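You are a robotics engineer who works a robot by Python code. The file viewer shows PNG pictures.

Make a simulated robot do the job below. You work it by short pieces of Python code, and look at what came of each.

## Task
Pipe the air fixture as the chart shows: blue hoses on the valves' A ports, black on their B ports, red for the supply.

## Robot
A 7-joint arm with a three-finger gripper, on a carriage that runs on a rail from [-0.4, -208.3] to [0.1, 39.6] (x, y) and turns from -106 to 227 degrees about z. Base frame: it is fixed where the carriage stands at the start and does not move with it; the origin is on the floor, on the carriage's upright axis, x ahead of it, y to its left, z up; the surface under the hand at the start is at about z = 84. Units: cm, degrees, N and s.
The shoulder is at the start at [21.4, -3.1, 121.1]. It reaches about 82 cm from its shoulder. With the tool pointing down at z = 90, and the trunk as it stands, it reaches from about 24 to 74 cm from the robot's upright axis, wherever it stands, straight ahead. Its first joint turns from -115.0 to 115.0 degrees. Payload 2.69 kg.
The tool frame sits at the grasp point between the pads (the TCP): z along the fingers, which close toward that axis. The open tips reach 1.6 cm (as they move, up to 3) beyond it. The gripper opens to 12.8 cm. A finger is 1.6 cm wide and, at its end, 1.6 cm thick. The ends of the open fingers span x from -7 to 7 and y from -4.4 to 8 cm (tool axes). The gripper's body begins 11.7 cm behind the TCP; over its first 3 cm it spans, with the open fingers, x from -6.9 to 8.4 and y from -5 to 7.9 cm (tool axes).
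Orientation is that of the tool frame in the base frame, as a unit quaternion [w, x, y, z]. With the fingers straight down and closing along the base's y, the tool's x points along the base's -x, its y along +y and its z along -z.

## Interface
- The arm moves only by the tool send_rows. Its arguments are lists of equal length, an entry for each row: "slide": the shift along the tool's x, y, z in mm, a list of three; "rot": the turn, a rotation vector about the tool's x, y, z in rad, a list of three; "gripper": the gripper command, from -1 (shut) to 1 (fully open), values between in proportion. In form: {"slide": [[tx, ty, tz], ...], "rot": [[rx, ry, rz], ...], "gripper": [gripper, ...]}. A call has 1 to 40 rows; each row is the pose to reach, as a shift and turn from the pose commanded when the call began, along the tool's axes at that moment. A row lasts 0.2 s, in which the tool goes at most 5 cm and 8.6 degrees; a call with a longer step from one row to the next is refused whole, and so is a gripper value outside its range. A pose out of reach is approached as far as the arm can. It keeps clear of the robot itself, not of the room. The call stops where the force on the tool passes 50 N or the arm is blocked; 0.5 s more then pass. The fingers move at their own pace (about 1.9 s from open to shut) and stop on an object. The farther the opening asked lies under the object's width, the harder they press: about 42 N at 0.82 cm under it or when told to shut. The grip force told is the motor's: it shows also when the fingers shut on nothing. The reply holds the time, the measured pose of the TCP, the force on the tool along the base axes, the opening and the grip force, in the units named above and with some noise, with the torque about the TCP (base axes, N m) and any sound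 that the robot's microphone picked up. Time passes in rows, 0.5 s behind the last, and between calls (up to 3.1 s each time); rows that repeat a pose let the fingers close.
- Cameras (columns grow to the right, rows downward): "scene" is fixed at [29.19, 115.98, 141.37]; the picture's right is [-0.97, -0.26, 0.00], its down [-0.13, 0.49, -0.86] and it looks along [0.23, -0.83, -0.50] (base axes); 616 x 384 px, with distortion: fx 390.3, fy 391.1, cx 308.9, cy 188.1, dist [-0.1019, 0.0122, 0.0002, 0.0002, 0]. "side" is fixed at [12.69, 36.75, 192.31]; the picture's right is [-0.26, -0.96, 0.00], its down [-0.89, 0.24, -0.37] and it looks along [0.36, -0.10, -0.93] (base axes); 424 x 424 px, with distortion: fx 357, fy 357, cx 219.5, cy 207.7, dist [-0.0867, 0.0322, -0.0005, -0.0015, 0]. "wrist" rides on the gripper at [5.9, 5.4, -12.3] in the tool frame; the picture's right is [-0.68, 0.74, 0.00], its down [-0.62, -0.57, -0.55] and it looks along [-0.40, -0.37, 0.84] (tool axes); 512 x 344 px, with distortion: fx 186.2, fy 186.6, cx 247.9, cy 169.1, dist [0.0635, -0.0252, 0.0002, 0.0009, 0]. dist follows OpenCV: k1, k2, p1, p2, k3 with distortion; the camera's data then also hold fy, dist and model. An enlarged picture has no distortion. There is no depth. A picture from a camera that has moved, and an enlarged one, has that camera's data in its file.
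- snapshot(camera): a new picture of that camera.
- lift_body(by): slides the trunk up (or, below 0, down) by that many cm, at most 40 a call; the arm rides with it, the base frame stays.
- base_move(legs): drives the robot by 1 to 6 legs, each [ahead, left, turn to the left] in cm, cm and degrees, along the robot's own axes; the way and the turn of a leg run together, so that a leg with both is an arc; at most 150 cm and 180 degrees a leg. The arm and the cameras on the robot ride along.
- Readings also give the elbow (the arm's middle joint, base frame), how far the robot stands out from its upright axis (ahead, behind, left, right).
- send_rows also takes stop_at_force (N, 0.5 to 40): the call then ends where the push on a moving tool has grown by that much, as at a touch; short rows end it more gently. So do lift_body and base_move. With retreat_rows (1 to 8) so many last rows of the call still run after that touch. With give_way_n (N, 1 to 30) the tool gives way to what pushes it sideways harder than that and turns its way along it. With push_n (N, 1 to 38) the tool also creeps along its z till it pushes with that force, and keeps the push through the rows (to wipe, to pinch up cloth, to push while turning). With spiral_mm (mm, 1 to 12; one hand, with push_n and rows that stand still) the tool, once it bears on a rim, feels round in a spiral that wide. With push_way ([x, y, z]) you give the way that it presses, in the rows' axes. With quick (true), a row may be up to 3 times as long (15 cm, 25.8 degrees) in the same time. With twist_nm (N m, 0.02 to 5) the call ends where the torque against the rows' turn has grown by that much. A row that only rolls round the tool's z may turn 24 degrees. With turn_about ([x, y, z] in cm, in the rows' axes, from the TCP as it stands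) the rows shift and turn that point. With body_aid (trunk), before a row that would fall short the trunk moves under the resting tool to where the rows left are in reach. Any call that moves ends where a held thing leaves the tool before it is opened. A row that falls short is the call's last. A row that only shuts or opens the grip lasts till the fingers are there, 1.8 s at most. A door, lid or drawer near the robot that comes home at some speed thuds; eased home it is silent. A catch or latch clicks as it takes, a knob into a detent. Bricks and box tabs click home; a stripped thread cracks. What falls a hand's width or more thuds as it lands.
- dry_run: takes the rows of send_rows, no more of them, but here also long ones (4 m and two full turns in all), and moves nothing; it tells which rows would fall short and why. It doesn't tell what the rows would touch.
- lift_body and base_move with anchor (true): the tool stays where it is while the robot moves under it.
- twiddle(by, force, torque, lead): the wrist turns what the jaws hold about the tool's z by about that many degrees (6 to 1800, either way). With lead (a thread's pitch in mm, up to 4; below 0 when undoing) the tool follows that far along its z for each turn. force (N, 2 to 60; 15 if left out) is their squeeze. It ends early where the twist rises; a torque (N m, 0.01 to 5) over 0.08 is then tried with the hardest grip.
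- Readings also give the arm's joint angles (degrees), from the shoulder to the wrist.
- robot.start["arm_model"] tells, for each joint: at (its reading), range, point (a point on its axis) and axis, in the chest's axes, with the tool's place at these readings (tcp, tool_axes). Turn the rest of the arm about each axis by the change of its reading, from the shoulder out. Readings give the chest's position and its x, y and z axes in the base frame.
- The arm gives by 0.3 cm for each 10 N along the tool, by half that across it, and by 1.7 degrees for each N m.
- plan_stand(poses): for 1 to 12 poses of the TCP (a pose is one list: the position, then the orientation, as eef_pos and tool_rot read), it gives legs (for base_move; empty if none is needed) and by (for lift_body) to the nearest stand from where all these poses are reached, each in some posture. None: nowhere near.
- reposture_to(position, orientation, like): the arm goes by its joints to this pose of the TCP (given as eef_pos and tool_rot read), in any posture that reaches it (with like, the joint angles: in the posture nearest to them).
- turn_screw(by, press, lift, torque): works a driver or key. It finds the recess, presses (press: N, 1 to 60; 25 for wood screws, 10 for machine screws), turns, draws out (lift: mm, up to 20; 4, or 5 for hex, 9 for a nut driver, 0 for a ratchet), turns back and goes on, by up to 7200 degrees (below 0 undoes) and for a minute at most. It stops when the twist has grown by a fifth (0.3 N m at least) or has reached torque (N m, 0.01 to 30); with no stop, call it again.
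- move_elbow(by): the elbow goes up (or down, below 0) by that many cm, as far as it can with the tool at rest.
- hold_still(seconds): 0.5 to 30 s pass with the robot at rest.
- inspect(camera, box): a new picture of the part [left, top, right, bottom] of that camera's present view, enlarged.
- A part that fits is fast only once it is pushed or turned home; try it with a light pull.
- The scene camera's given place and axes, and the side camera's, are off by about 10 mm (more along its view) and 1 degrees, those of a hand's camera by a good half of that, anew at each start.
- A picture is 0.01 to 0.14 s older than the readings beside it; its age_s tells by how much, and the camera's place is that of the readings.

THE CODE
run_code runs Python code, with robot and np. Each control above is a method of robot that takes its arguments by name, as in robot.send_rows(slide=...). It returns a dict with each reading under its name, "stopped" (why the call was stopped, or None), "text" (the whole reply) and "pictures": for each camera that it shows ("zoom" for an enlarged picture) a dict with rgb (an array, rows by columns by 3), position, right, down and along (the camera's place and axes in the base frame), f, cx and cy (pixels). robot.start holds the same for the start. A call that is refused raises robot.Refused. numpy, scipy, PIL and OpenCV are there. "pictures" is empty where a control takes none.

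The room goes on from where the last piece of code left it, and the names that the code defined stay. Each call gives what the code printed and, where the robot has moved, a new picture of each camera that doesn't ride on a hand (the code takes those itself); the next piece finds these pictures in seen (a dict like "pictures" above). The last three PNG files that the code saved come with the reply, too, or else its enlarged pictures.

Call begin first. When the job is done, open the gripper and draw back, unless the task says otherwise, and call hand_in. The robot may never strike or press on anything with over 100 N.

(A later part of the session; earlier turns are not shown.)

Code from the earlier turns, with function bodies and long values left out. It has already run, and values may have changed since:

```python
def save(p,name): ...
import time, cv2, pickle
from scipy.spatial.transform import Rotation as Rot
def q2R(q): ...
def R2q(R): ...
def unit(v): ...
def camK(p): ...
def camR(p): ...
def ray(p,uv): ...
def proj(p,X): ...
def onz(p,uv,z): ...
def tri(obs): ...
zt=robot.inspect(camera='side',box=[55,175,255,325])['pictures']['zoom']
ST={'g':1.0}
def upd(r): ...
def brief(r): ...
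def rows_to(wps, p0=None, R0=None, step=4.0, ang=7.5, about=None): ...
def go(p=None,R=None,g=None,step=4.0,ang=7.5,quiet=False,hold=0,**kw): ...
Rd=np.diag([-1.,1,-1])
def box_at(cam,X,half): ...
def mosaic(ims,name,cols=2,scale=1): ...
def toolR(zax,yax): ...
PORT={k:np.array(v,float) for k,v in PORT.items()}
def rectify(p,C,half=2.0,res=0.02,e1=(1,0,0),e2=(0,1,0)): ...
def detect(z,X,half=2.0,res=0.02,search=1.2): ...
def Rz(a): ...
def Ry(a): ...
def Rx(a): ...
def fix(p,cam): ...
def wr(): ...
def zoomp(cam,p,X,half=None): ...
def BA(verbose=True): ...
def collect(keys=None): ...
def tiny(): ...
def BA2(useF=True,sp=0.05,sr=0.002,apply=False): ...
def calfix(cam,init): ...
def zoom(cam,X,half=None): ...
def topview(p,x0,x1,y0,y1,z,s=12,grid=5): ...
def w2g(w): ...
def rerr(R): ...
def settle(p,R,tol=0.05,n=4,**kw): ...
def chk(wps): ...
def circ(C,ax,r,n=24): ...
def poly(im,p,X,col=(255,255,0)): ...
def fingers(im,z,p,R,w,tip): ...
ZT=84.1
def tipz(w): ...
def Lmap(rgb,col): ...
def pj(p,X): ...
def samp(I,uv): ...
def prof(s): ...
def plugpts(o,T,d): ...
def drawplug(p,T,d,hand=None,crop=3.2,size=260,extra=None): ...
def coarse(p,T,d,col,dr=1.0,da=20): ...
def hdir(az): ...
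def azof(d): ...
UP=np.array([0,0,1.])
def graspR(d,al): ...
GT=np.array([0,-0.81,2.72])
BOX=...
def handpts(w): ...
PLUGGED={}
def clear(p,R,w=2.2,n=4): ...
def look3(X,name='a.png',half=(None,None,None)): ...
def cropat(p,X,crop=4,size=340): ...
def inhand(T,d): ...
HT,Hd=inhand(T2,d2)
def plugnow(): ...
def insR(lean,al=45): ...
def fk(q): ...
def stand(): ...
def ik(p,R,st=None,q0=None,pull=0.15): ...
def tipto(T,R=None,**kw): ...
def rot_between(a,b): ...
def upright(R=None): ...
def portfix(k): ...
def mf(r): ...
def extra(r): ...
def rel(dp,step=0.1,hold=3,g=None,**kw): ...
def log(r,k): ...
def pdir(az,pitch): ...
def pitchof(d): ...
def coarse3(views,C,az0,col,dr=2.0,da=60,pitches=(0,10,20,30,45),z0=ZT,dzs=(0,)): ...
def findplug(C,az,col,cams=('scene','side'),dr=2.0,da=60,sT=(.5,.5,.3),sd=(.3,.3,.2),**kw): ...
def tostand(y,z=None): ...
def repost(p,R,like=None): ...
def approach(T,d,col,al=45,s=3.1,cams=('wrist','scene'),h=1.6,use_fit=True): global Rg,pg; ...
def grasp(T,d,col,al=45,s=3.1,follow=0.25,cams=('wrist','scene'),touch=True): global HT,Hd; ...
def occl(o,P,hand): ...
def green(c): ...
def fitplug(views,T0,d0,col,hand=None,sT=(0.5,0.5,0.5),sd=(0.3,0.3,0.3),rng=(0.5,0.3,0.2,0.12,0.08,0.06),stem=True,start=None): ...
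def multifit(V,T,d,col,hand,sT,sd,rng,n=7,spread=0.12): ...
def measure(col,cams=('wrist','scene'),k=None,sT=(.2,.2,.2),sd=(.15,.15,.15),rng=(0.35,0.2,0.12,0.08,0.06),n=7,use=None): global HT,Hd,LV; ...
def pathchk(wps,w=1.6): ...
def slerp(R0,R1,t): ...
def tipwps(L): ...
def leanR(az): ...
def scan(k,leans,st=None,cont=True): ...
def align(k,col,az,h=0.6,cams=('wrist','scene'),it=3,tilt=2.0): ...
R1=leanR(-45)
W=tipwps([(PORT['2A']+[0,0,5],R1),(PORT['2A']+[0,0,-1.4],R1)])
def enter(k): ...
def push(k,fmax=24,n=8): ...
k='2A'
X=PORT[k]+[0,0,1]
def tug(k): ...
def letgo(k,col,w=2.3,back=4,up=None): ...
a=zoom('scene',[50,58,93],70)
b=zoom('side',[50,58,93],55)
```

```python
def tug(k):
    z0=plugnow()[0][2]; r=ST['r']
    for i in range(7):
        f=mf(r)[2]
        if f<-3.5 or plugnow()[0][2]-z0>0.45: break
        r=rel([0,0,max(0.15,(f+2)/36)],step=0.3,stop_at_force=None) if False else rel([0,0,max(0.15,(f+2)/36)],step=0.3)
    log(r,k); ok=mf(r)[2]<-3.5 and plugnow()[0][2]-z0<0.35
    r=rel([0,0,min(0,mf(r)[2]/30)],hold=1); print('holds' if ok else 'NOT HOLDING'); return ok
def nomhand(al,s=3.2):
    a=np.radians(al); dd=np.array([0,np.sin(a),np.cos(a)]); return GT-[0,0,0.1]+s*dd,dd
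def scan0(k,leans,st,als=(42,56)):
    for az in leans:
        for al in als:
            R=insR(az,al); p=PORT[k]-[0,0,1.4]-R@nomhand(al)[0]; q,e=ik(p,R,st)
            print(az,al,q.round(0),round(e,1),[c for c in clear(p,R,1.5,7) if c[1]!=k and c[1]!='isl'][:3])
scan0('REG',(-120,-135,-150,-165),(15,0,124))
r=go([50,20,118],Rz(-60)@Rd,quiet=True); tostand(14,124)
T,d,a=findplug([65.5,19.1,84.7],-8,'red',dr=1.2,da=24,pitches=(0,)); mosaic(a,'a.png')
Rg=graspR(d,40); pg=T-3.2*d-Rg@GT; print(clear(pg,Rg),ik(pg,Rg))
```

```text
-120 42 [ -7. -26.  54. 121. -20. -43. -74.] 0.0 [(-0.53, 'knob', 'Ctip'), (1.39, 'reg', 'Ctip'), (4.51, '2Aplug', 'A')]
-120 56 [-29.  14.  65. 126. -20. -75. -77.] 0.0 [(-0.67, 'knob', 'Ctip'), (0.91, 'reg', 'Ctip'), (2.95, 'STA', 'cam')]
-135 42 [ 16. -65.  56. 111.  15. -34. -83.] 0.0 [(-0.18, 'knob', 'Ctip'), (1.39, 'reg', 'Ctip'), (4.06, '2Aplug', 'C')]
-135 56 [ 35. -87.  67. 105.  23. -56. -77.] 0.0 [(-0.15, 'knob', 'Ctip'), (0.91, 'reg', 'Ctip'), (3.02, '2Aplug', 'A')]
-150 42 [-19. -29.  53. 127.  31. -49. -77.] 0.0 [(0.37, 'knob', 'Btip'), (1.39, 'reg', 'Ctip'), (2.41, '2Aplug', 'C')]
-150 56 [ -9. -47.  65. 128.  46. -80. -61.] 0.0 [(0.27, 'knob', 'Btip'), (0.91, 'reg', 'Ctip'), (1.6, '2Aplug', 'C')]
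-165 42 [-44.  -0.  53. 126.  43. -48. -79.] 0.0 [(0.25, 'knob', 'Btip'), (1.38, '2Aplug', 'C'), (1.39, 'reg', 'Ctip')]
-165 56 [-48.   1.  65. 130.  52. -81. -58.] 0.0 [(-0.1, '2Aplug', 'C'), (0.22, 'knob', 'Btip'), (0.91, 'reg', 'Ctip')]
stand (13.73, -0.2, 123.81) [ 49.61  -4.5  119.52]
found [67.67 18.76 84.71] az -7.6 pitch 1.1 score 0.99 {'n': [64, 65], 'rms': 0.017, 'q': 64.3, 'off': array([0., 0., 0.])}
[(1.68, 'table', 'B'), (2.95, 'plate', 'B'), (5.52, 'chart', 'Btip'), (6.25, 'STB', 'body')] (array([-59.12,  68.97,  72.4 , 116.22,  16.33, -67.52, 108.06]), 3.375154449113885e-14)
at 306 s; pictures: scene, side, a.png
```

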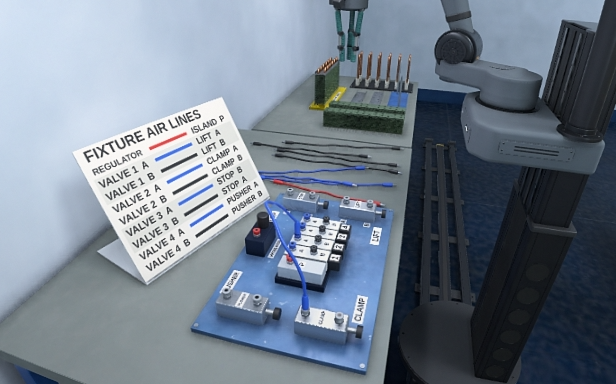

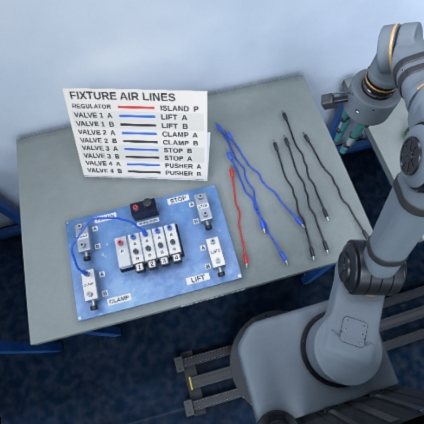

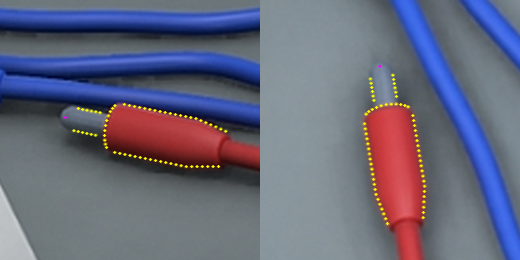

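```python
del BOX['knob']
_clear=clear
def clear(p,R,w=2.2,n=4):
    out=_clear(p,R,w,99); P,N=handpts(w); X=np.array(p)+P@R.T
    q=np.c_[np.hypot(X[:,0]-58.33,X[:,1]-47.84)-1.35,X[:,2]-92.75]; dd=np.linalg.norm(np.maximum(q,0),axis=1)+np.minimum(q.max(1),0)
    out.append((round(float(dd.min()),2),'knob',str(N[dd.argmin()]))); return sorted(out)[:n]
def grasp(T,d,col,al=40,s=3.2,follow=0.22,cams=('wrist','scene'),touch=True,back=0,lift=3):
    global HT,Hd
    Rg=graspR(d,al); pg=T-s*d-Rg@GT; hd=unit(d*[1,1,0])
    if back:
        r=go(pg-back*hd+[0,0,5],Rg,step=2,quiet=True); r=settle(pg-back*hd+[0,0,1.3],Rg,tol=0.12,n=2,step=1)
        r=rel([0,0,-1.8],step=0.12,hold=0,stop_at_force=4); print('touch behind',ST['p']-pg,bool(r['stopped']))
        h=ST['p'][2]-pg[2]+0.2; r=rel([0,0,0.2]); r=go(pg+[0,0,h],Rg,step=0.3,hold=2,quiet=True,stop_at_force=6); r=settle(pg+[0,0,h],Rg,tol=0.1,n=1); print('slid',ST['p']-pg,mf(r))
        r=rel([0,0,-0.8],step=0.1,hold=0,stop_at_force=4)
    else:
        if np.linalg.norm(ST['p']-pg)>3: r=go(pg+[0,0,5],Rg,step=2,quiet=True)
        r=settle(pg+[0,0,1.3],Rg,tol=0.08,n=3,step=1)
        r=rel([0,0,-1.8 if touch else -1.3],step=0.12,hold=0 if touch else 2,stop_at_force=4)
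    print('touch',ST['p']-pg,bool(r['stopped']))
    if touch and ST['p'][2]-pg[2]>0.4: print('STOPPED HIGH'); X=T-2.4*d; return [cropat(zoom(c,X,34 if c=='wrist' else None),X,3.2,260) for c in cams]
    p0=ST['p'].copy(); R0=ST['R'].copy(); f=follow if touch else 0
    wps=[(p0+[0,0,-f/2],R0,ST['g'])]+[(p0+[0,0,-f],R0,-1)]*4
    r=upd(robot.send_rows(**rows_to(wps))); ST['g']=-1; print('closed w',r['width'],'F',mf(r),extra(r))
    HT,Hd=inhand(T,d); HT[0]=0
    r=rel([0,0,lift],step=1); print('lifted w',r['width'],'F',mf(r),extra(r))
    return measure(col,cams,n=9)
like=ik(pg+[-4,0,26],Rg,q0=[-20,20,30,110,0,30,80])[0]; print(like)
repost(pg+[-6,-3,26],Rg,like)
pathchk([(pg+[-3,0,10],Rg),(pg+[-3,0,0],Rg),(pg,Rg)],2.3)
r=go(pg+[-3,0,10],Rg)
a=grasp(T,d,'red',back=3,cams=('wrist','scene','side')); mosaic(a,'a.png',cols=3)
```

```text
[-46.54  54.03  10.52 145.33   7.18 -28.68  97.35]
pos [ 56.96  16.36 113.1 ] F [-0.3 -0.2  0.1] T [-0.01 -0.01  0.  ] w 2.33 gf 0.0 stop None J [-56.7  76.8  12.5 142.2 -15.9 -28.6 110.2]
[(1.65, 'table', 'A'), (2.9, 'plate', 'B'), (5.48, 'chart', 'Btip'), (5.99, 'STB', 'body')] every row is in reach
pos [60.28 19.4  97.3 ] F [-0.5  0.4  0.6] T [ 0.   -0.05  0.02] w 2.33 gf 0.0 stop None J [-72.7  85.9  52.  125.5   8.4 -54.2 104.7]
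   | joints allow a turn about the tool's z of: [70.0, -280.0]
touch behind [-2.84  0.51  0.11] True
slid [ 0.18 -0.09  0.39] [0.02 0.   0.12]
touch [0.06 0.12 0.09] True
closed w 1.41 F [ 0.11 -0.12  1.45] 
lifted w 1.32 F [ 0.45  0.25 -0.28] 
plug [67.74 18.85 87.61] [ 0.99 -0.12  0.  ] {'n': [27, 35, 1], 'rms': 0.011, 'q': 37.7, 'off': array([ 0.03,  0.03, -0.  ])} hand [0.11 1.31 5.08] [0.02 0.66 0.75]
at 329 s; pictures: scene, side, a.png
```

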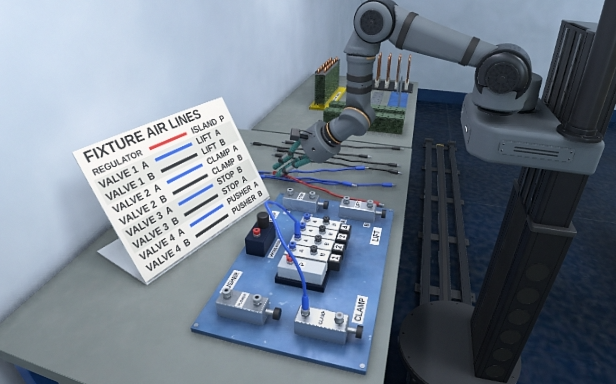

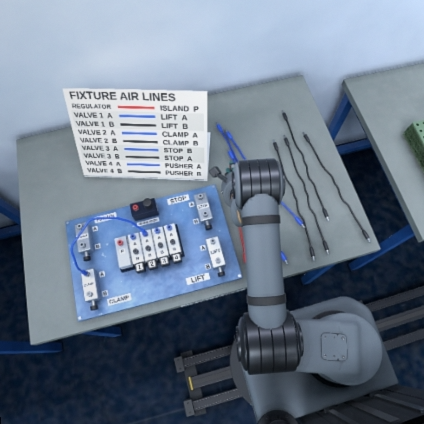

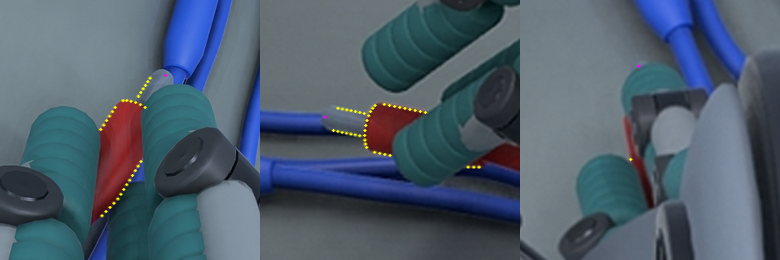

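```python
def runw(W,step=2.5,ang=6,**kw):
    for p,R in W:
        r=go(p,R,step=step,ang=ang,quiet=True,**kw)
        if r['stopped']: return r
        if extra(r): print(extra(r))
    r=rel([0,0,0],hold=2); print('at',r['eef_pos'],'err',round(float(np.linalg.norm(ST['p']-W[-1][0])),2),round(rerr(W[-1][1]),1),'J',r['joint angles'],'w',r['width'],'F',mf(r)); return r
def vertR(az): return toolR(-UP,hdir(az))
Ri=insR(-150,41)
W=tipwps([([62,17,102],ST['R']),([56,14,114],vertR(-8)),([54,16,116],vertR(100)),([54,24,116],vertR(205)),([59,44,116],slerp(vertR(210),Ri,0.6)),([61,56,110],Ri)])
pathchk(W)
r=runw(W); save(zoom('scene',[62,58,100],100),'a.png')
```

```text
[(6.0, 'plate', 'Btip'), (6.34, 'chart', 'Btip'), (6.43, 'table', 'A'), (13.65, 'STA', 'Btip')] would fall short: row 5, 6 (row 5: joint 4, 7 at its end (1 is at the shoulder); short by 17.4 cm and 29.0 degrees; another posture of the arm reaches the last pose; with body_aid the robot looks for a place from which the rows are in reach)
at [58.84, 54.76, 114.56] err 0.23 0.2 J [12.8, -71.4, 36.0, 85.4, -51.1, 32.4, -36.4] w 1.26 F [-0.03  0.03  0.11]
at 352 s; pictures: scene, side, a.png
```

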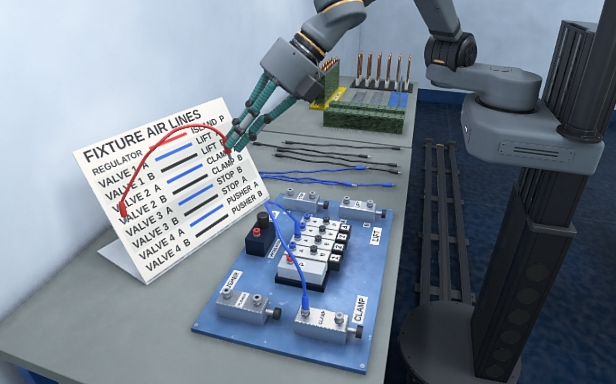

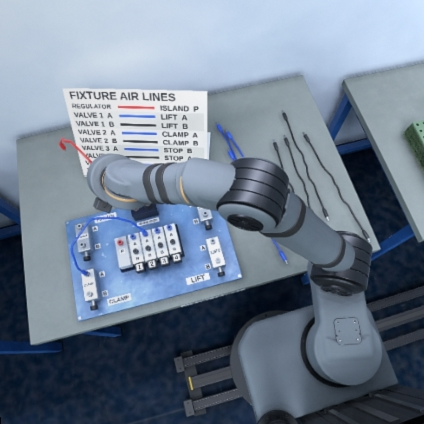

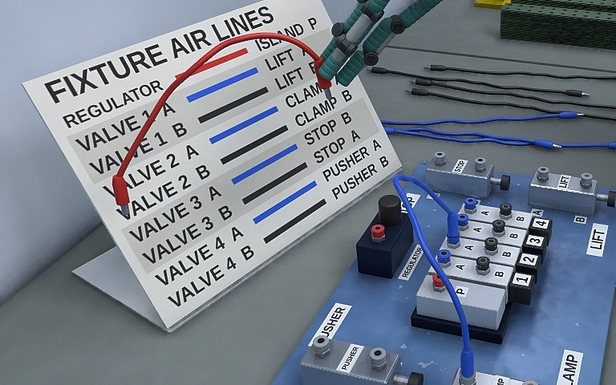

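```python
a=measure('red')
z1=zoom('scene',[75,67,100],60); z2=zoom('side',[75,67,104],45)
mosaic([z1,z2],'a.png'); mosaic(a,'b.png')
```

```text
plug [ 60.69  55.93 109.98] [-0.13 -0.09 -0.99] {'n': [17, 52], 'rms': 0.009, 'q': 42.9, 'off': array([-0.02,  0.03,  0.02])} hand [-0.11  1.37  4.89] [0.01 0.77 0.64]
at 356 s; pictures: a.png, b.png
```

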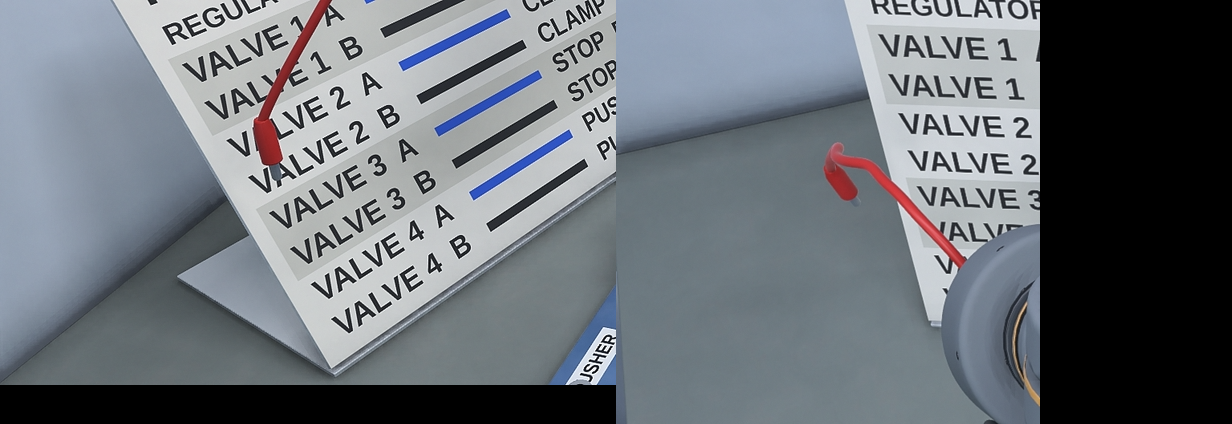

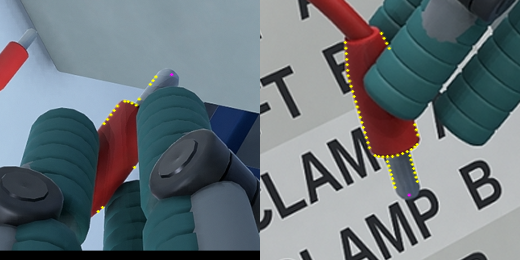

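```python
Tt,e=tri([(z1,(277,179)),(z2,(858-616,205))]); Tr,e2=tri([(z1,(264,120)),(z2,(830-616,166))]); print(Tt,e,Tr,e2, Tt-plugnow()[0], azof(Tt-Tr), pitchof(unit(Tt-Tr)))
scan('REG',(-140,-145,-150,-155,-160))
tiny()
```

```text
[78.18 66.74 99.91] [0.0658361520012074, 0.0658361520012153] [ 78.21  66.64 104.33] [0.12182777869689697, 0.12182777869690536] [ 17.5   10.81 -10.07] 103.02784901873856 88.60943380056342
-140 [  79. -130.   80.   52. -106.   10.   19.] 0.0 [(0.32, 'knob', 'Btip'), (1.01, 'reg', 'Ctip'), (3.15, '2Aplug', 'C')]
-145 [  64. -121.   74.   67. -126.   22.   41.] 0.0 [(0.33, 'knob', 'Btip'), (1.01, 'reg', 'Ctip'), (2.49, '2Aplug', 'C')]
-150 [  39. -101.   66.   90. -140.   37.   57.] 0.0 [(0.31, 'knob', 'Btip'), (1.01, 'reg', 'Ctip'), (1.83, '2Aplug', 'C')]
-155 [  23.  -88.   64.  100. -140.   45.   62.] 0.0 [(0.28, 'knob', 'Btip'), (1.01, 'reg', 'Ctip'), (1.15, '2Aplug', 'C')]
-160 [  14.  -81.   63.  103. -135.   49.   62.] 0.0 [(0.29, 'knob', 'Btip'), (0.59, '2Aplug', 'C'), (1.01, 'reg', 'Ctip')]
at 356 s; pictures: t.png
```

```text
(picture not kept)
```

```python
K=np.array([58.33,47.84,92.66]); z1=zoom('scene',K); im=z1['rgb'].copy()
for zz in (92.66,91.5,89.6): poly(im,z1,circ([58.33,47.84,zz],UP,1.35))
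z1b=dict(z1); z1b['rgb']=im
mosaic([cropat(z1,K-[0,-1.5,1],4.5),cropat(z1b,K-[0,-1.5,1],4.5),topview(fix(zt,'side'),54,63,43,55,92.66,36,1)],'a.png',cols=3)
scan('REG',(-110,-120,-130,-170,180,165,150))
```

```text
-110 [ 30. -68.  64.  97. -35. -41. -61.] 0.0 [(-0.66, 'knob', 'Ctip'), (1.01, 'reg', 'Ctip'), (4.7, 'STA', 'cam')]
-120 [  9. -47.  60. 117.  -8. -55. -73.] 0.0 [(-0.27, 'knob', 'Ctip'), (1.01, 'reg', 'Ctip'), (4.2, '2Aplug', 'A')]
-130 [ -2. -39.  59. 126.   9. -64. -73.] 0.0 [(0.28, 'knob', 'Ctip'), (1.01, 'reg', 'Ctip'), (3.83, '2Aplug', 'A')]
-170 [-34. -24.  59. 123.  64. -60. -71.] 0.0 [(-0.01, '2Aplug', 'C'), (0.34, 'knob', 'Btip'), (1.01, 'reg', 'Ctip')]
180 [-46. -11.  60. 116.  75. -57. -78.] 0.0 [(0.14, '2Aplug', 'C'), (0.38, 'knob', 'Btip'), (1.02, 'reg', 'Ctip')]
165 [-56.  -2.  63. 101. 101. -55. -96.] 0.0 [(0.69, 'knob', 'Btip'), (1.01, 'reg', 'Ctip'), (1.82, '2Aplug', 'C')]
150 [ -58.    0.   70.   78.  130.  -66. -110.] 0.0 [(1.01, 'reg', 'Ctip'), (1.12, 'knob', 'Btip'), (2.84, '1A', 'C')]
at 358 s; pictures: a.png
```

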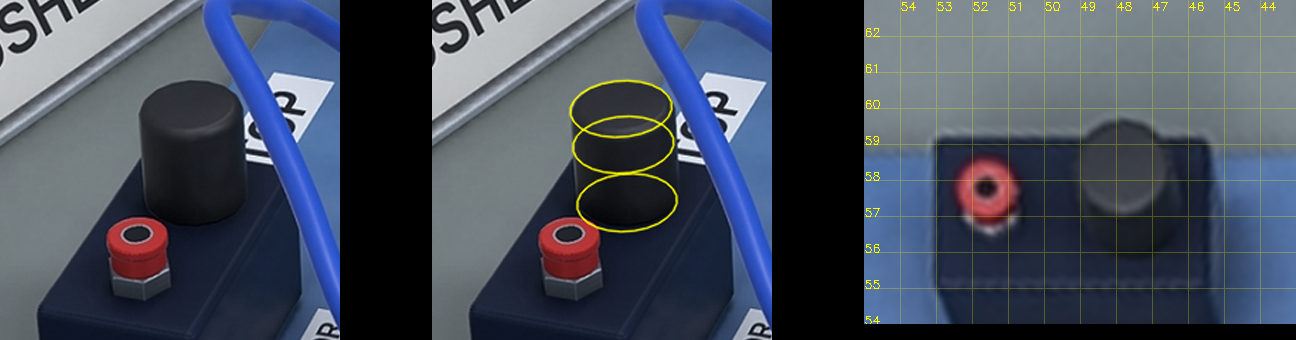

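```python
def pathchk(wps,w=1.6):
    rows=rows_to([(p,R,0) for p,R in wps],step=2,ang=6); worst={}
    for sl,ro in zip(rows['slide'],rows['rot']):
        p=ST['p']+ST['R']@np.array(sl)/10; R=ST['R']@Rot.from_rotvec(ro).as_matrix()
        for c,nm,part in clear(p,R,w,3):
            if nm not in worst or c<worst[nm][0]: worst[nm]=(c,part)
    for st,an in ((4,7.5),(6,12),(10,20),(20,40)):
        rows=rows_to([(p,R,0) for p,R in wps],step=st,ang=an)
        if len(rows['slide'])<=40: break
    t=robot.dry_run(**rows)['text']
    print(sorted([(v[0],k,v[1]) for k,v in worst.items()])[:4], t[:300]); return 'every row' in t
R1=leanR(-128); W=tipwps([([58,56,104],R1),([57.5,54.5,95.5],R1)])
if pathchk(W+tipwps([(PORT['REG']+[0,0,2],leanR(-140)),(PORT['REG']+[0,0,-1.4],leanR(-140))])):
    r=runw(W,step=1.2,ang=4)
save(zoom('scene',[62,60,92],70),'a.png')
```

```text
[(0.32, 'knob', 'Btip'), (0.59, 'REG', 'Ctip'), (0.96, 'reg', 'Ctip'), (4.0, '2Aplug', 'C')] every row is in reach
at [55.83, 52.68, 99.49] err 0.56 0.4 J [71.5, -120.8, 71.0, 59.2, -72.2, -2.8, -17.6] w 1.26 F [-0.15 -0.02 -0.01]
at 367 s; pictures: scene, side, a.png
```

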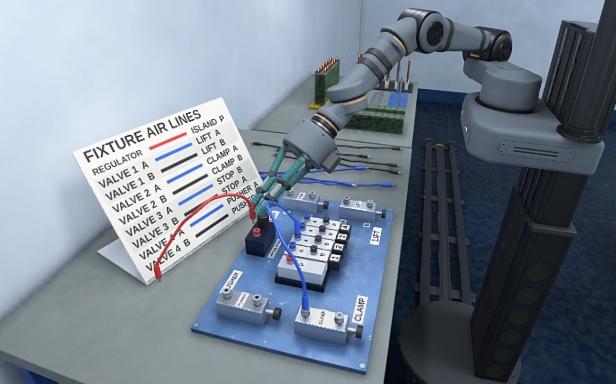

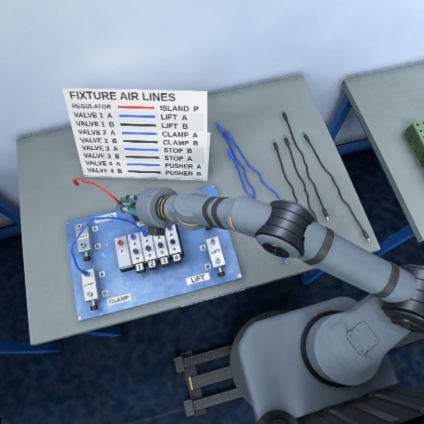

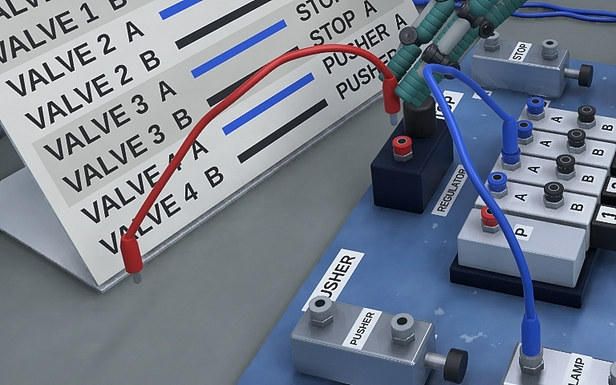

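```python
r=rel([0,0,1.5],step=0.8)
r=upd(robot.move_elbow(by=6)); brief(r); print(r['elbow'])
tiny()
```

```text
pos [ 55.72  52.48 101.04] F [-1.2 -0.1 -0.2] T [ 0.   -0.01  0.  ] w 1.26 gf 42.1 stop None J [ 44.8 -97.2  56.5  90.8   5.5 -20.7 -84.3]
[32.92, 23.26, 136.9]
at 373 s; pictures: scene, side, t.png
```

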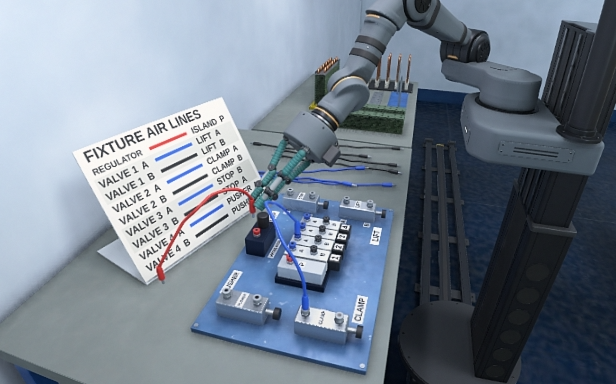

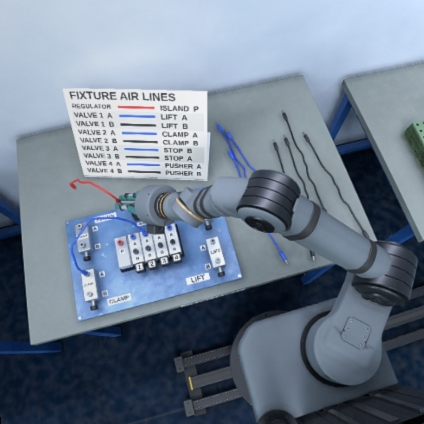

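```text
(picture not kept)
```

```python
r=upd(robot.move_elbow(by=3)); brief(r)
W=tipwps([([57.5,54.5,93.6],leanR(-130)),(PORT['REG']+[0,0,2],leanR(-140))])
r=runw(W,step=0.8,ang=3)
k='REG'; a=align(k,'red',-140); mosaic(a,'a.png')
```

```text
pos [ 55.7   52.55 100.94] F [ 0.1 -0.7  0.1] T [0.01 0.   0.01] w 1.26 gf 41.7 stop None J [ 37.9 -90.3  58.5  96.    7.7 -29.  -82.1]
at [56.14, 49.85, 97.49] err 0.06 0.3 J [37.5, -93.7, 63.0, 98.0, 33.0, -37.8, -89.0] w 1.26 F [-0.01  0.48 -0.34]
plug [58.24 51.59 91.84] [-0.03 -0.03 -1.  ] {'n': [23, 52], 'rms': 0.009, 'q': 45.1, 'off': array([-0.01, -0.01, -0.06])} hand [-0.    1.54  4.76] [0.01 0.8  0.6 ]  vs port [-0.08 -0.18  0.55] port seen by wrist off [-0.07  0.02 -0.04] s=0.81; plug off [-0.02 -0.02 -0.05]
plug [58.49 51.86 91.89] [-0. -0. -1.] {'n': [23, 52], 'rms': 0.01, 'q': 44.1, 'off': array([-0.03,  0.  , -0.04])} hand [-0.01  1.59  4.84] [0.01 0.8  0.59]  vs port [0.17 0.08 0.59] port seen by wrist off [-0.01 -0.03 -0.08] s=0.83; plug off [-0.03 -0.   -0.04]
plug [58.29 51.56 91.87] [ 0.   -0.01 -1.  ] {'n': [25, 53], 'rms': 0.013, 'q': 43.8, 'off': array([-0.08,  0.02, -0.09])} hand [0.11 1.53 4.79] [0.02 0.81 0.59]  vs port [-0.03 -0.21  0.57] port seen by wrist off [-0.07 -0.01 -0.11] s=0.83; plug off [-0.09  0.01 -0.08]
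lean -140 alpha 54 [(0.28, 'knob', 'Btip'), (0.67, 'REG', 'Ctip'), (0.95, 'reg', 'Ctip'), (2.8, '2Aplug', 'A')] F [ 0.07 -0.17  0.34]
at 395 s; pictures: scene, side, a.png
```

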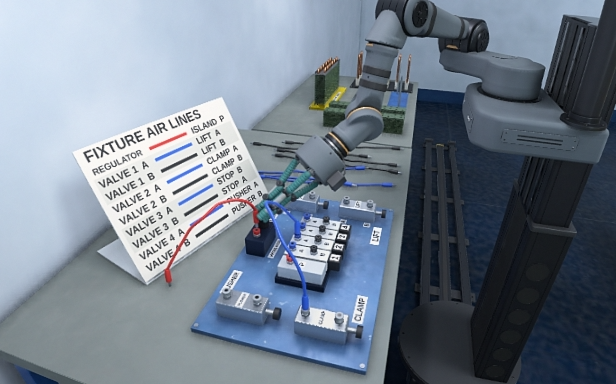

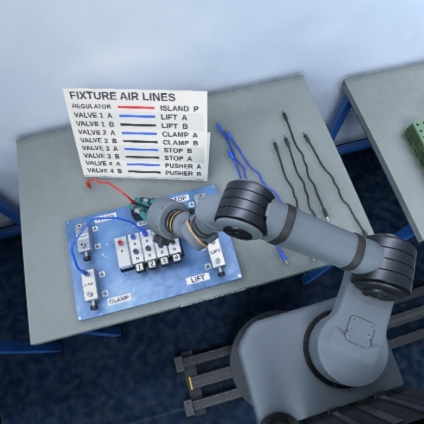

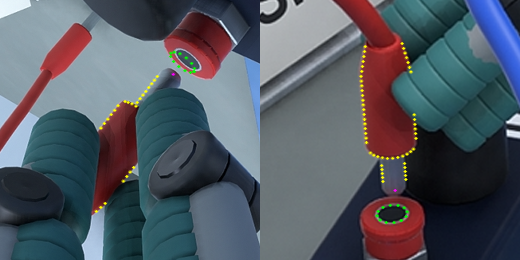

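```python
def fine(k,h=0.2,tol=0.08,n=7,gain=0.55):
    for i in range(n):
        e=plugnow()[0]-PORT[k]-[0,0,h]
        if np.hypot(e[0],e[1])<tol and abs(e[2])<0.15: break
        r=rel([-e[0]*gain,-e[1]*gain,-e[2]*0.7],step=0.1,hold=2)
    print('fine',i,plugnow()[0]-PORT[k],mf(ST['r']))
def enter(k):
    fine(k)
    r=rel([0,0,-0.8],step=0.1,stop_at_force=7); log(r,k)
    return (plugnow()[0]-PORT[k])[2]<-0.25
if enter(k): print(push(k))
X=PORT[k]+[0,0,1]
mosaic([cropat(zoom('wrist',X,34),X,3,260),cropat(zoom('scene',X),X,3,260)],'a.png')
```

```text
fine 2 [ 0.04 -0.04  0.16] [ 0.33  0.18 -0.02]
tip [ 0.11  0.02 -0.31] F [-1.4 -0.8  3.2] T [0.01 0.   0.01] w 1.26 
tip [ 0.18 -0.03 -0.67] F [ 0.8 -0.2  4.3] T [ 0.04 -0.09 -0.02] w 1.26 
tip [ 0.18 -0.12 -0.73] F [-0.5 -1.3  7.1] T [ 0.07 -0.13 -0.05] w 1.26 
tip [ 0.15 -0.02 -0.93] F [ 0.8 -1.2  9.8] T [ 0.09 -0.24 -0.04] w 1.26 
tip [ 0.18 -0.04 -0.98] F [ 0.2 -0.9 12.9] T [ 0.21 -0.27  0.  ] w 1.26 
tip [ 0.21 -0.05 -1.31] F [-0.5 -2.2 12.3] T [ 0.16 -0.19 -0.05] w 1.26 heard: snap
True
at 412 s; pictures: scene, side, a.png
```

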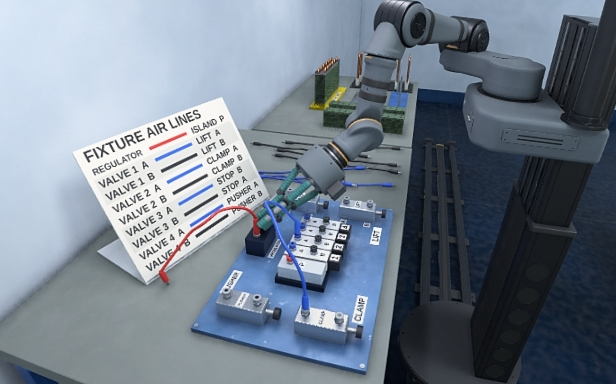

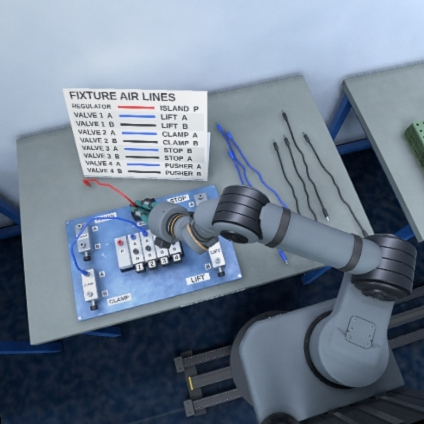

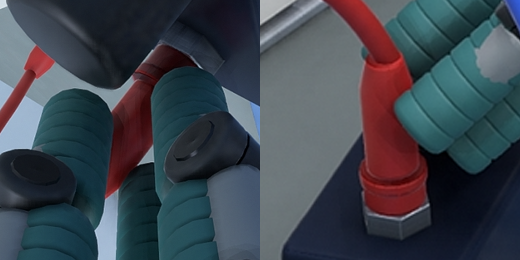

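```python
if tug(k):
    r=rel([0,0,0.1],g=w2g(1.85),hold=2); print(mf(r),r['width'])
    r=rel(-ST['R'][:,2]*2+[0,0,1.2],step=0.4,hold=2,stop_at_force=6); print(mf(r),extra(r))
    r=rel(-ST['R'][:,2]*4+[0,-2,5],step=1.5,hold=2,stop_at_force=8); print(mf(r),extra(r)); PLUGGED[k]='red'
    r=go([48,36,112],ST['R'],g=w2g(2.4),quiet=True)
    z1=zoom('scene',[70,67,87],40); z2=zoom('side',[70,67,87],35); mosaic([z1,z2],'a.png')
```

```text
tip [-0.03 -0.01 -1.4 ] F [ 1.3  2.7 -4.2] T [-0.03  0.06  0.04] w 1.26 
holds
[-0.69 -0.22 -0.08] 1.96
[-0.64 -0.22 -0.01] 
[0.29 0.05 0.02]
at 432 s; pictures: scene, side, a.png
```

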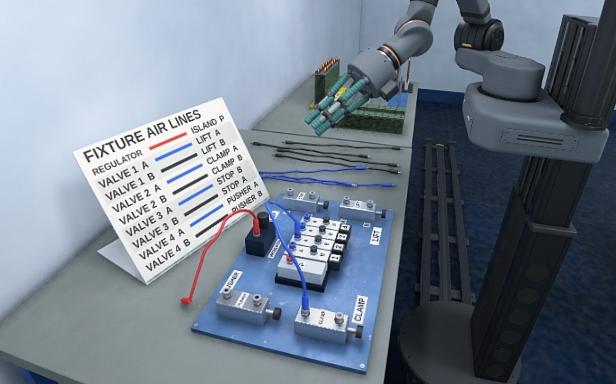

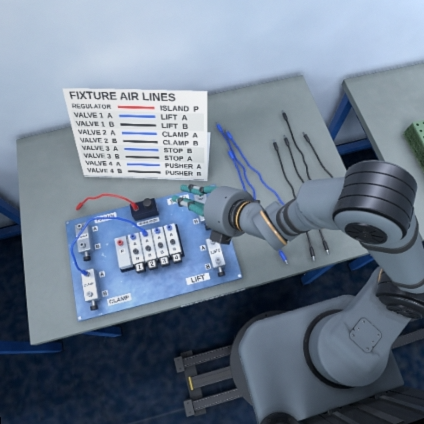

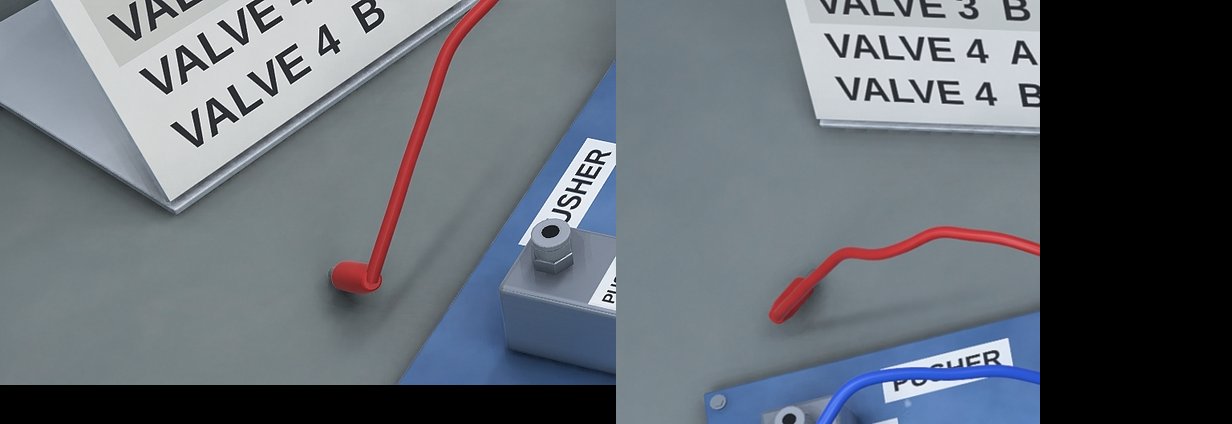

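```python
Tr,e=tri([(z1,(372,281)),(z2,(777-616,314))]); print('rear',Tr,e)
T,d,a=findplug(Tr+[1.2,-1.2,-0.5],-45,'red',dr=1.2,da=40,pitches=(0,10,20,30,40))
def tracehose(p1,p2,px):
    # px: points along the hose in view 1; depth by matching colour in view 2
    pass
def epi(pa,uv,pb,col,zr=(84.2,112)):
    o,dd=ray(pa,uv); zs_=np.arange(zr[0],zr[1],0.05); X=o+dd*((zs_-o[2])/dd[2])[:,None]; L=samp(Lmap(pb['rgb'],col),pj(pb,X))
    m=L>0.6; idx=np.where(m)[0]; segs=np.split(idx,np.where(np.diff(idx)>1)[0]+1) if len(idx) else []
    return [X[s].mean(0).round(1) for s in segs]
for uv in [(378,260),(392,215),(410,160),(430,100),(452,45),(485,8)]: print(uv,epi(z1,uv,z2,'red'))
mosaic(a,'a.png')
```

```text
rear [65.05 70.7  86.54] [0.019555712680472473, 0.019555712680480716]
found [67.72 69.27 84.25] az -27.1 pitch 32.3 score 0.81 {'n': [48, 56], 'rms': 0.014, 'q': 62.9, 'off': array([0., 0., 0.])}
(378, 260) [array([65.2, 69.9, 86.9])]
(392, 215) [array([64.7, 69.1, 88.8])]
(410, 160) [array([67.6, 63.4, 86.1]), array([64.3, 67.8, 90.7])]
(430, 100) [array([64.6, 65.3, 91.9])]
(452, 45) [array([63.6, 64.6, 94.5])]
(485, 8) [array([64.4, 60.6, 93.2]), array([62.8, 63.1, 95.5]), array([61.6, 64.9, 97.1]), array([61. , 65.9, 97.9])]
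at 432 s; pictures: a.png
```

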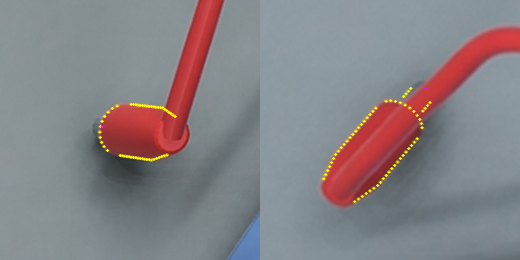

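```python
z3=zoom('scene',[61,58,95],36); z4=zoom('side',[61,58,96],35)
def trace(pa,pb,col,X0,dir0,n=30,step=1.0):
    La,Lb=Lmap(pa['rgb'],col),Lmap(pb['rgb'],col); P=[np.array(X0,float)]; dd=unit(dir0); rs=np.random.RandomState(0)
    La=cv2.GaussianBlur(La,(0,0),2); Lb=cv2.GaussianBlur(Lb,(0,0),2)
    for i in range(n):
        D=dd+rs.randn(1500,3)*0.35; D/=np.linalg.norm(D,axis=1)[:,None]; X=P[-1]+D[:,None,:]*step*np.array([0.5,1,1.6])[None,:,None]
        sc=(samp(La,pj(pa,X))*samp(Lb,pj(pb,X))).mean(1)+0.3*(D@dd-1); j=sc.argmax()
        if sc[j]<0.15: break
        dd=D[j]; P.append(P[-1]+dd*step)
    return np.array(P)
za=zoom('scene',[61,62,92],55); zb=zoom('side',[61,62,93],42)
HR=trace(za,zb,'red',[65.0,70.5,86.6],[-0.1,-0.65,0.73],27); print(HR[::2].round(1).tolist())
HB=trace(za,zb,'blue',PORT['2A']+[0,0,3],[0.5,0.2,0.8],36); print(HB[::3].round(1).tolist())
def dense(H): return np.concatenate([np.linspace(a,b,4,endpoint=False) for a,b in zip(H[:-1],H[1:])])
def hoseclear(p,R,H,w=2.4):
    Q=(dense(H)-p)@R; rho=w/2+0.8; t=tipz(w); best=(9,'')
    for nm,a in (('C',90),('A',210),('B',330)):
        a=np.radians(a); z=Q[:,2]; rr=np.interp(z,[t-14,t-8],[3.3,rho]); rad=np.hypot(Q[:,0]-rr*np.cos(a),Q[:,1]-rr*np.sin(a))-0.8
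        dd=np.where((z<t)&(z>-12),rad,np.hypot(np.maximum(rad,0),np.maximum(z-t,-12-z)))-0.3; best=min(best,(round(float(dd.min()),2),nm))
    q=np.c_[np.hypot(Q[:,0],Q[:,1])-5.3,Q[:,2]+11.7]; dd=np.linalg.norm(np.maximum(q,0),axis=1)+np.minimum(q.max(1),0)-0.3
    best=min(best,(round(float(dd.min()),2),'body'))
    for nm,c in (('cam',[6.4,5.9,-13.3]),('box',[-5.6,3.3,-14.6])): best=min(best,(round(float(np.linalg.norm(Q-c,axis=1).min()-3.2),2),nm))
    return best
def rollR(d,al,roll): return Rot.from_rotvec(unit(d)*np.radians(roll)).as_matrix()@graspR(d,al)
for s_,al in ((3.1,45),(2.8,56),(1.9,58),(1.9,68)):
    for roll in (-40,-20,0,20,40,60):
        R=rollR(d,al,roll); p=T-s_*d-R@(GT-[0,0,0.2]); P,N=handpts(2.4); zmin=(p+P@R.T)[:,2].min()-ZT
        q,e=ik(p,R,(39,20,119)); print(s_,al,roll,'low %.2f'%zmin,hoseclear(p,R,HR[1:]),hoseclear(p,R,HB),clear(p,R,2.4,2),'J4',q[3].round(),round(e,1))
tiny()
```

```text
[[65.0, 70.5, 86.6], [64.3, 69.6, 88.3], [63.8, 68.9, 90.0], [63.4, 68.0, 91.8], [62.7, 67.4, 93.6], [62.0, 66.9, 95.4], [61.1, 66.3, 97.1], [60.1, 65.8, 98.7], [59.2, 65.3, 100.4], [58.3, 64.8, 102.1], [57.0, 64.6, 103.6], [55.6, 64.9, 104.9]]
[[49.3, 50.5, 94.3], [50.5, 51.9, 96.6], [51.4, 53.4, 99.1], [51.8, 55.4, 101.2], [51.9, 57.8, 103.0], [51.9, 60.4, 104.6], [50.6, 62.4, 106.1], [48.2, 64.1, 106.9], [46.0, 66.1, 107.0], [44.0, 67.5, 105.6], [44.4, 68.5, 102.8], [44.1, 69.4, 100.6], [42.5, 70.5, 98.3]]
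3.1 45 -40 low 0.13 (-0.49, 'A') (9, '') [(1.94, 'plate', 'Btip'), (2.58, 'table', 'B')] J4 10.0 4.5
3.1 45 -20 low 0.68 (-0.85, 'A') (9, '') [(1.63, 'plate', 'Atip'), (3.5, 'table', 'B')] J4 16.0 0.8
3.1 45 0 low 1.26 (-0.81, 'A') (8.95, 'box') [(1.22, 'plate', 'Atip'), (3.17, 'PU', 'A')] J4 48.0 0.0
3.1 45 20 low 0.68 (-2.14, 'body') (3.66, 'body') [(0.88, 'plate', 'Atip'), (2.31, 'PU', 'A')] J4 82.0 0.0
3.1 45 40 low 0.13 (-4.54, 'body') (-2.57, 'body') [(0.45, 'plate', 'Atip'), (1.45, 'PUA', 'A')] J4 92.0 0.0
3.1 45 60 low -0.26 (-0.53, 'body') (-2.69, 'body') [(-0.08, 'PU', 'A'), (0.02, 'plate', 'Atip')] J4 109.0 0.0
2.8 56 -40 low 0.00 (-0.05, 'A') (9, '') [(2.16, 'plate', 'Btip'), (2.49, 'table', 'B')] J4 5.0 7.0
2.8 56 -20 low 0.59 (-0.25, 'A') (9, '') [(1.79, 'plate', 'Atip'), (3.46, 'table', 'B')] J4 12.0 3.7
2.8 56 0 low 1.28 (-0.51, 'A') (9, '') [(1.37, 'plate', 'Atip'), (3.95, 'PU', 'A')] J4 41.0 0.0
2.8 56 20 low 0.59 (-1.45, 'body') (5.67, 'body') [(1.13, 'plate', 'Atip'), (3.08, 'PU', 'A')] J4 80.0 0.0
2.8 56 40 low 0.00 (-2.84, 'body') (0.03, 'body') [(0.73, 'plate', 'Atip'), (2.03, 'REGplug', 'box')] J4 99.0 0.0
2.8 56 60 low -0.39 (-0.69, 'B') (-5.47, 'body') [(0.11, 'plate', 'A'), (0.84, 'PU', 'A')] J4 111.0 0.0
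1.9 58 -40 low -0.47 (0.7, 'A') (9, '') [(2.01, 'table', 'B'), (2.78, 'plate', 'Atip')] J4 6.0 7.7
1.9 58 -20 low 0.12 (0.54, 'A') (9, '') [(2.35, 'plate', 'Atip'), (2.99, 'table', 'B')] J4 15.0 4.3
1.9 58 0 low 0.81 (0.37, 'A') (9, '') [(2.03, 'plate', 'Atip'), (3.81, 'table', 'C')] J4 28.0 0.0
1.9 58 20 low 0.12 (-0.92, 'body') (6.58, 'body') [(1.73, 'plate', 'Atip'), (2.99, 'table', 'A')] J4 76.0 0.0
1.9 58 40 low -0.47 (-1.86, 'body') (1.19, 'body') [(0.84, 'plate', 'A'), (1.72, 'REGplug', 'box')] J4 98.0 0.0
1.9 58 60 low -0.87 (0.23, 'B') (-4.32, 'body') [(-0.28, 'plate', 'A'), (0.5, 'reg', 'box')] J4 109.0 0.0
1.9 68 -40 low -0.48 (0.92, 'A') (9, '') [(1.9, 'table', 'B'), (2.81, 'plate', 'Atip')] J4 12.0 10.1
1.9 68 -20 low 0.01 (0.83, 'A') (9, '') [(2.35, 'plate', 'Atip'), (2.82, 'table', 'C')] J4 16.0 6.6
1.9 68 0 low 0.19 (0.84, 'A') (9, '') [(1.99, 'plate', 'Atip'), (3.14, 'table', 'C')] J4 22.0 2.2
1.9 68 20 low 0.01 (1.0, 'A') (9, '') [(1.82, 'plate', 'Atip'), (2.82, 'table', 'C')] J4 62.0 0.0
1.9 68 40 low -0.48 (0.33, 'body') (4.37, 'body') [(0.98, 'plate', 'A'), (1.36, 'REGplug', 'box')] J4 91.0 0.0
1.9 68 60 low -0.88 (0.94, 'B') (-0.79, 'body') [(-1.78, 'reg', 'box'), (-0.46, 'REG', 'box')] J4 103.0 0.0
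at 432 s; pictures: t.png
```

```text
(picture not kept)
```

```python
r=go([46,36,120],vertR(150),quiet=True); r=go([46,32,120],vertR(60),quiet=True)
tostand(39,121)
Rv=toolR(pdir(0,70),hdir(-20))
like=ik([56,58,120],Rv,q0=[-20,0,20,100,0,60,100])[0]; repost([56,58,120],Rv,like)
W=[(np.array([66,70,104.]),Rv)]
if pathchk(W,2.4): runw(W)
w=wr(); zw=zoomp('wrist',w,[64,66,90],85); mosaic([w,zw],'a.png')
```

```text
stand (39.24, 0.5, 126.06) [ 46.42  60.73 116.89]
pos [ 55.97  57.91 120.02] F [ 0.1 -0.3 -0.2] T [ 0.03 -0.01 -0.04] w 2.46 gf 0.0 stop None J [-44.2  30.2   8.9 108.4 -20.2  50.9 116.4]
[(9.0, 'table', 'Ctip'), (12.18, 'PUA', 'Atip'), (13.24, 'PU', 'Atip'), (16.51, 'REGplug', 'Atip')] every row is in reach
at [65.95, 69.96, 103.93] err 0.09 0.1 J [-48.5, 23.8, 48.8, 80.8, -25.4, 38.5, 138.2] w 2.41 F [ 0.23 -0.25  0.17]
at 448 s; pictures: scene, side, a.png
```

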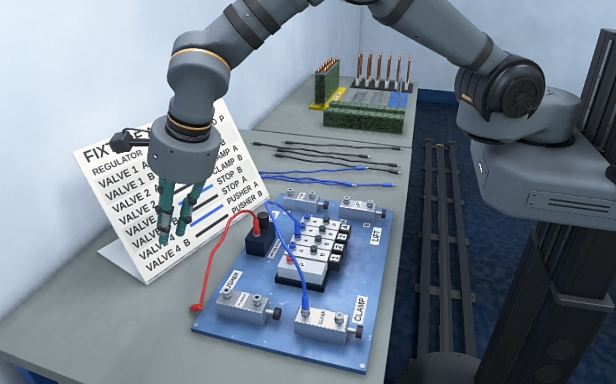

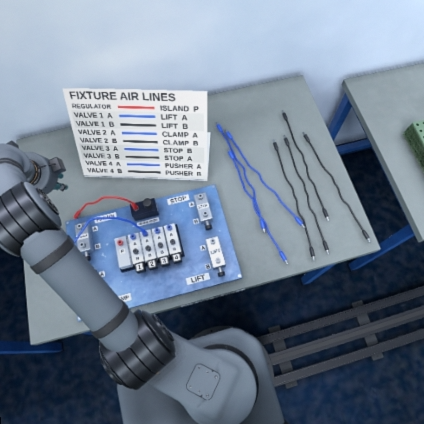

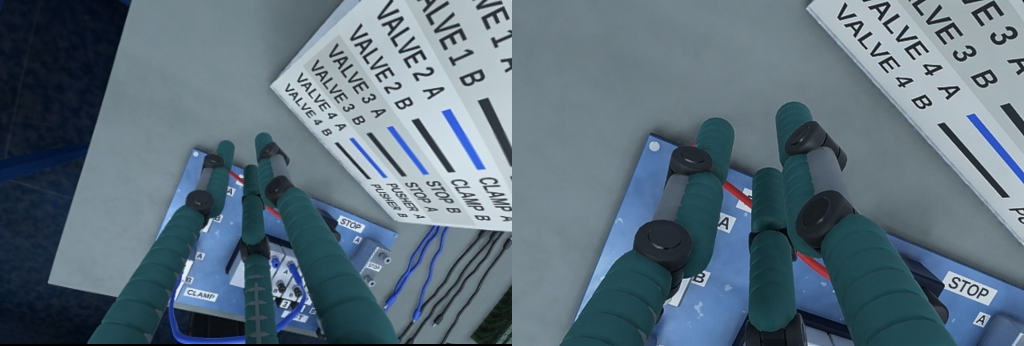

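```python
print(stand(),ST['r']['trunk travel left (down, up)'])
r=go([64,62,106],Rv,g=1,hold=4,quiet=True)
X=np.array([63.5,71,86]); ims=[]
for i in range(2):
    z1=zoom('scene',X); z2=zoom('side',X); zw=zoom('wrist',X,50)
    ims+=[cropat(z,X,6,300) for z in (z1,z2,zw)]
    if i==0: r=upd(robot.hold_still(seconds=15))
mosaic(ims,'a.png',cols=3)
```

```text
(39.23, 0.5, 126.11) [-87.7, 11.3]
at 465 s; pictures: scene, side, a.png
```

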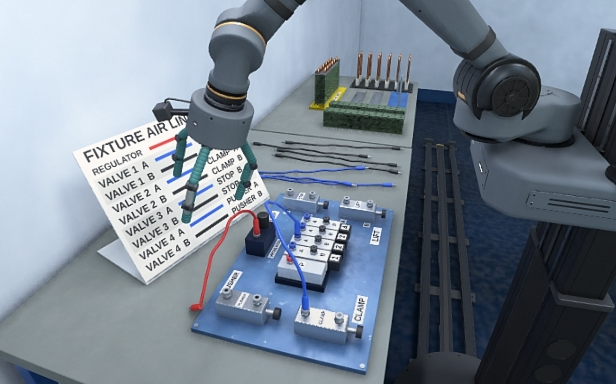

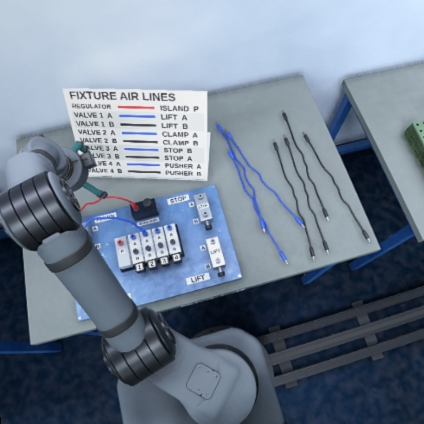

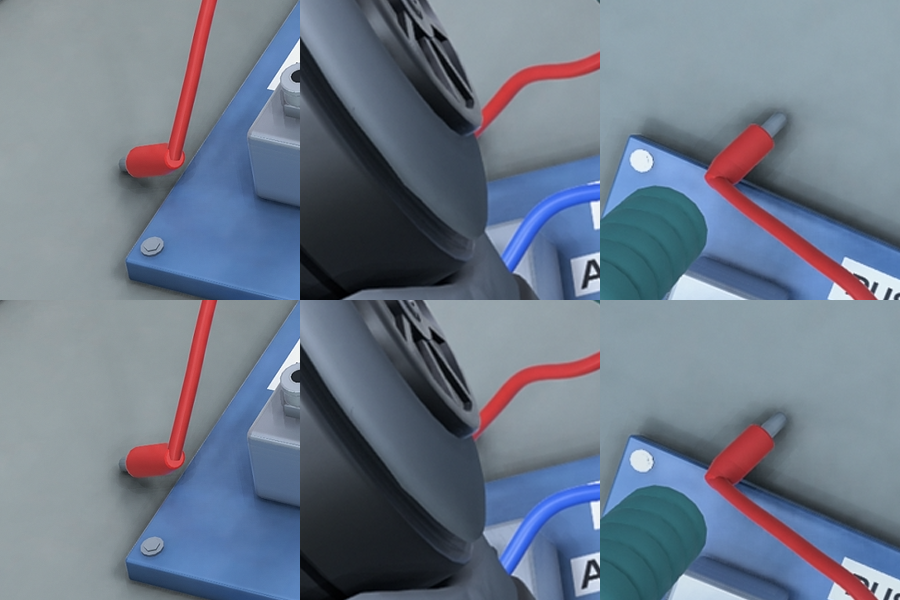

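```python
T,d,a=findplug([63.8,71.5,85.5],-20,'red',cams=('scene','wrist'),dr=1.4,da=40,pitches=(10,20,30,40))
za=zoom('scene',[61,62,92],55); w=wr(); zb=zoomp('wrist',w,[61,62,92],120)
rear=T-4.4*d; print('rear',rear)
for uv in [proj(za,rear)+np.array(o) for o in [(0,0)]]: print(uv)
HR=trace(za,zb,'red',rear,[-0.1,-0.75,0.6],27); print(HR[::2].round(1).tolist())
ia=za['rgb'].copy(); ib=zb['rgb'].copy(); poly(ia,za,HR); poly(ib,zb,HR)
mosaic([ia,ib],'a.png'); mosaic(a,'b.png')
```

```text
found [65.21 70.56 84.29] az -18.8 pitch 35.2 score 0.86 {'n': [49, 62], 'rms': 0.013, 'q': 68.0, 'off': array([0., 0., 0.])}
rear [61.81 71.71 86.83]
[231.6  371.57]
[[61.8, 71.7, 86.8], [61.9, 70.5, 88.4], [61.8, 69.2, 90.0], [61.8, 68.0, 91.5], [61.7, 66.7, 93.1], [61.6, 65.3, 94.5], [61.0, 63.8, 95.6], [60.5, 62.2, 96.7], [60.5, 60.5, 97.7], [60.3, 58.6, 98.4], [59.8, 56.7, 98.4], [59.5, 54.8, 97.8], [59.0, 53.2, 96.8], [58.3, 52.4, 95.1]]
at 465 s; pictures: a.png, b.png
```

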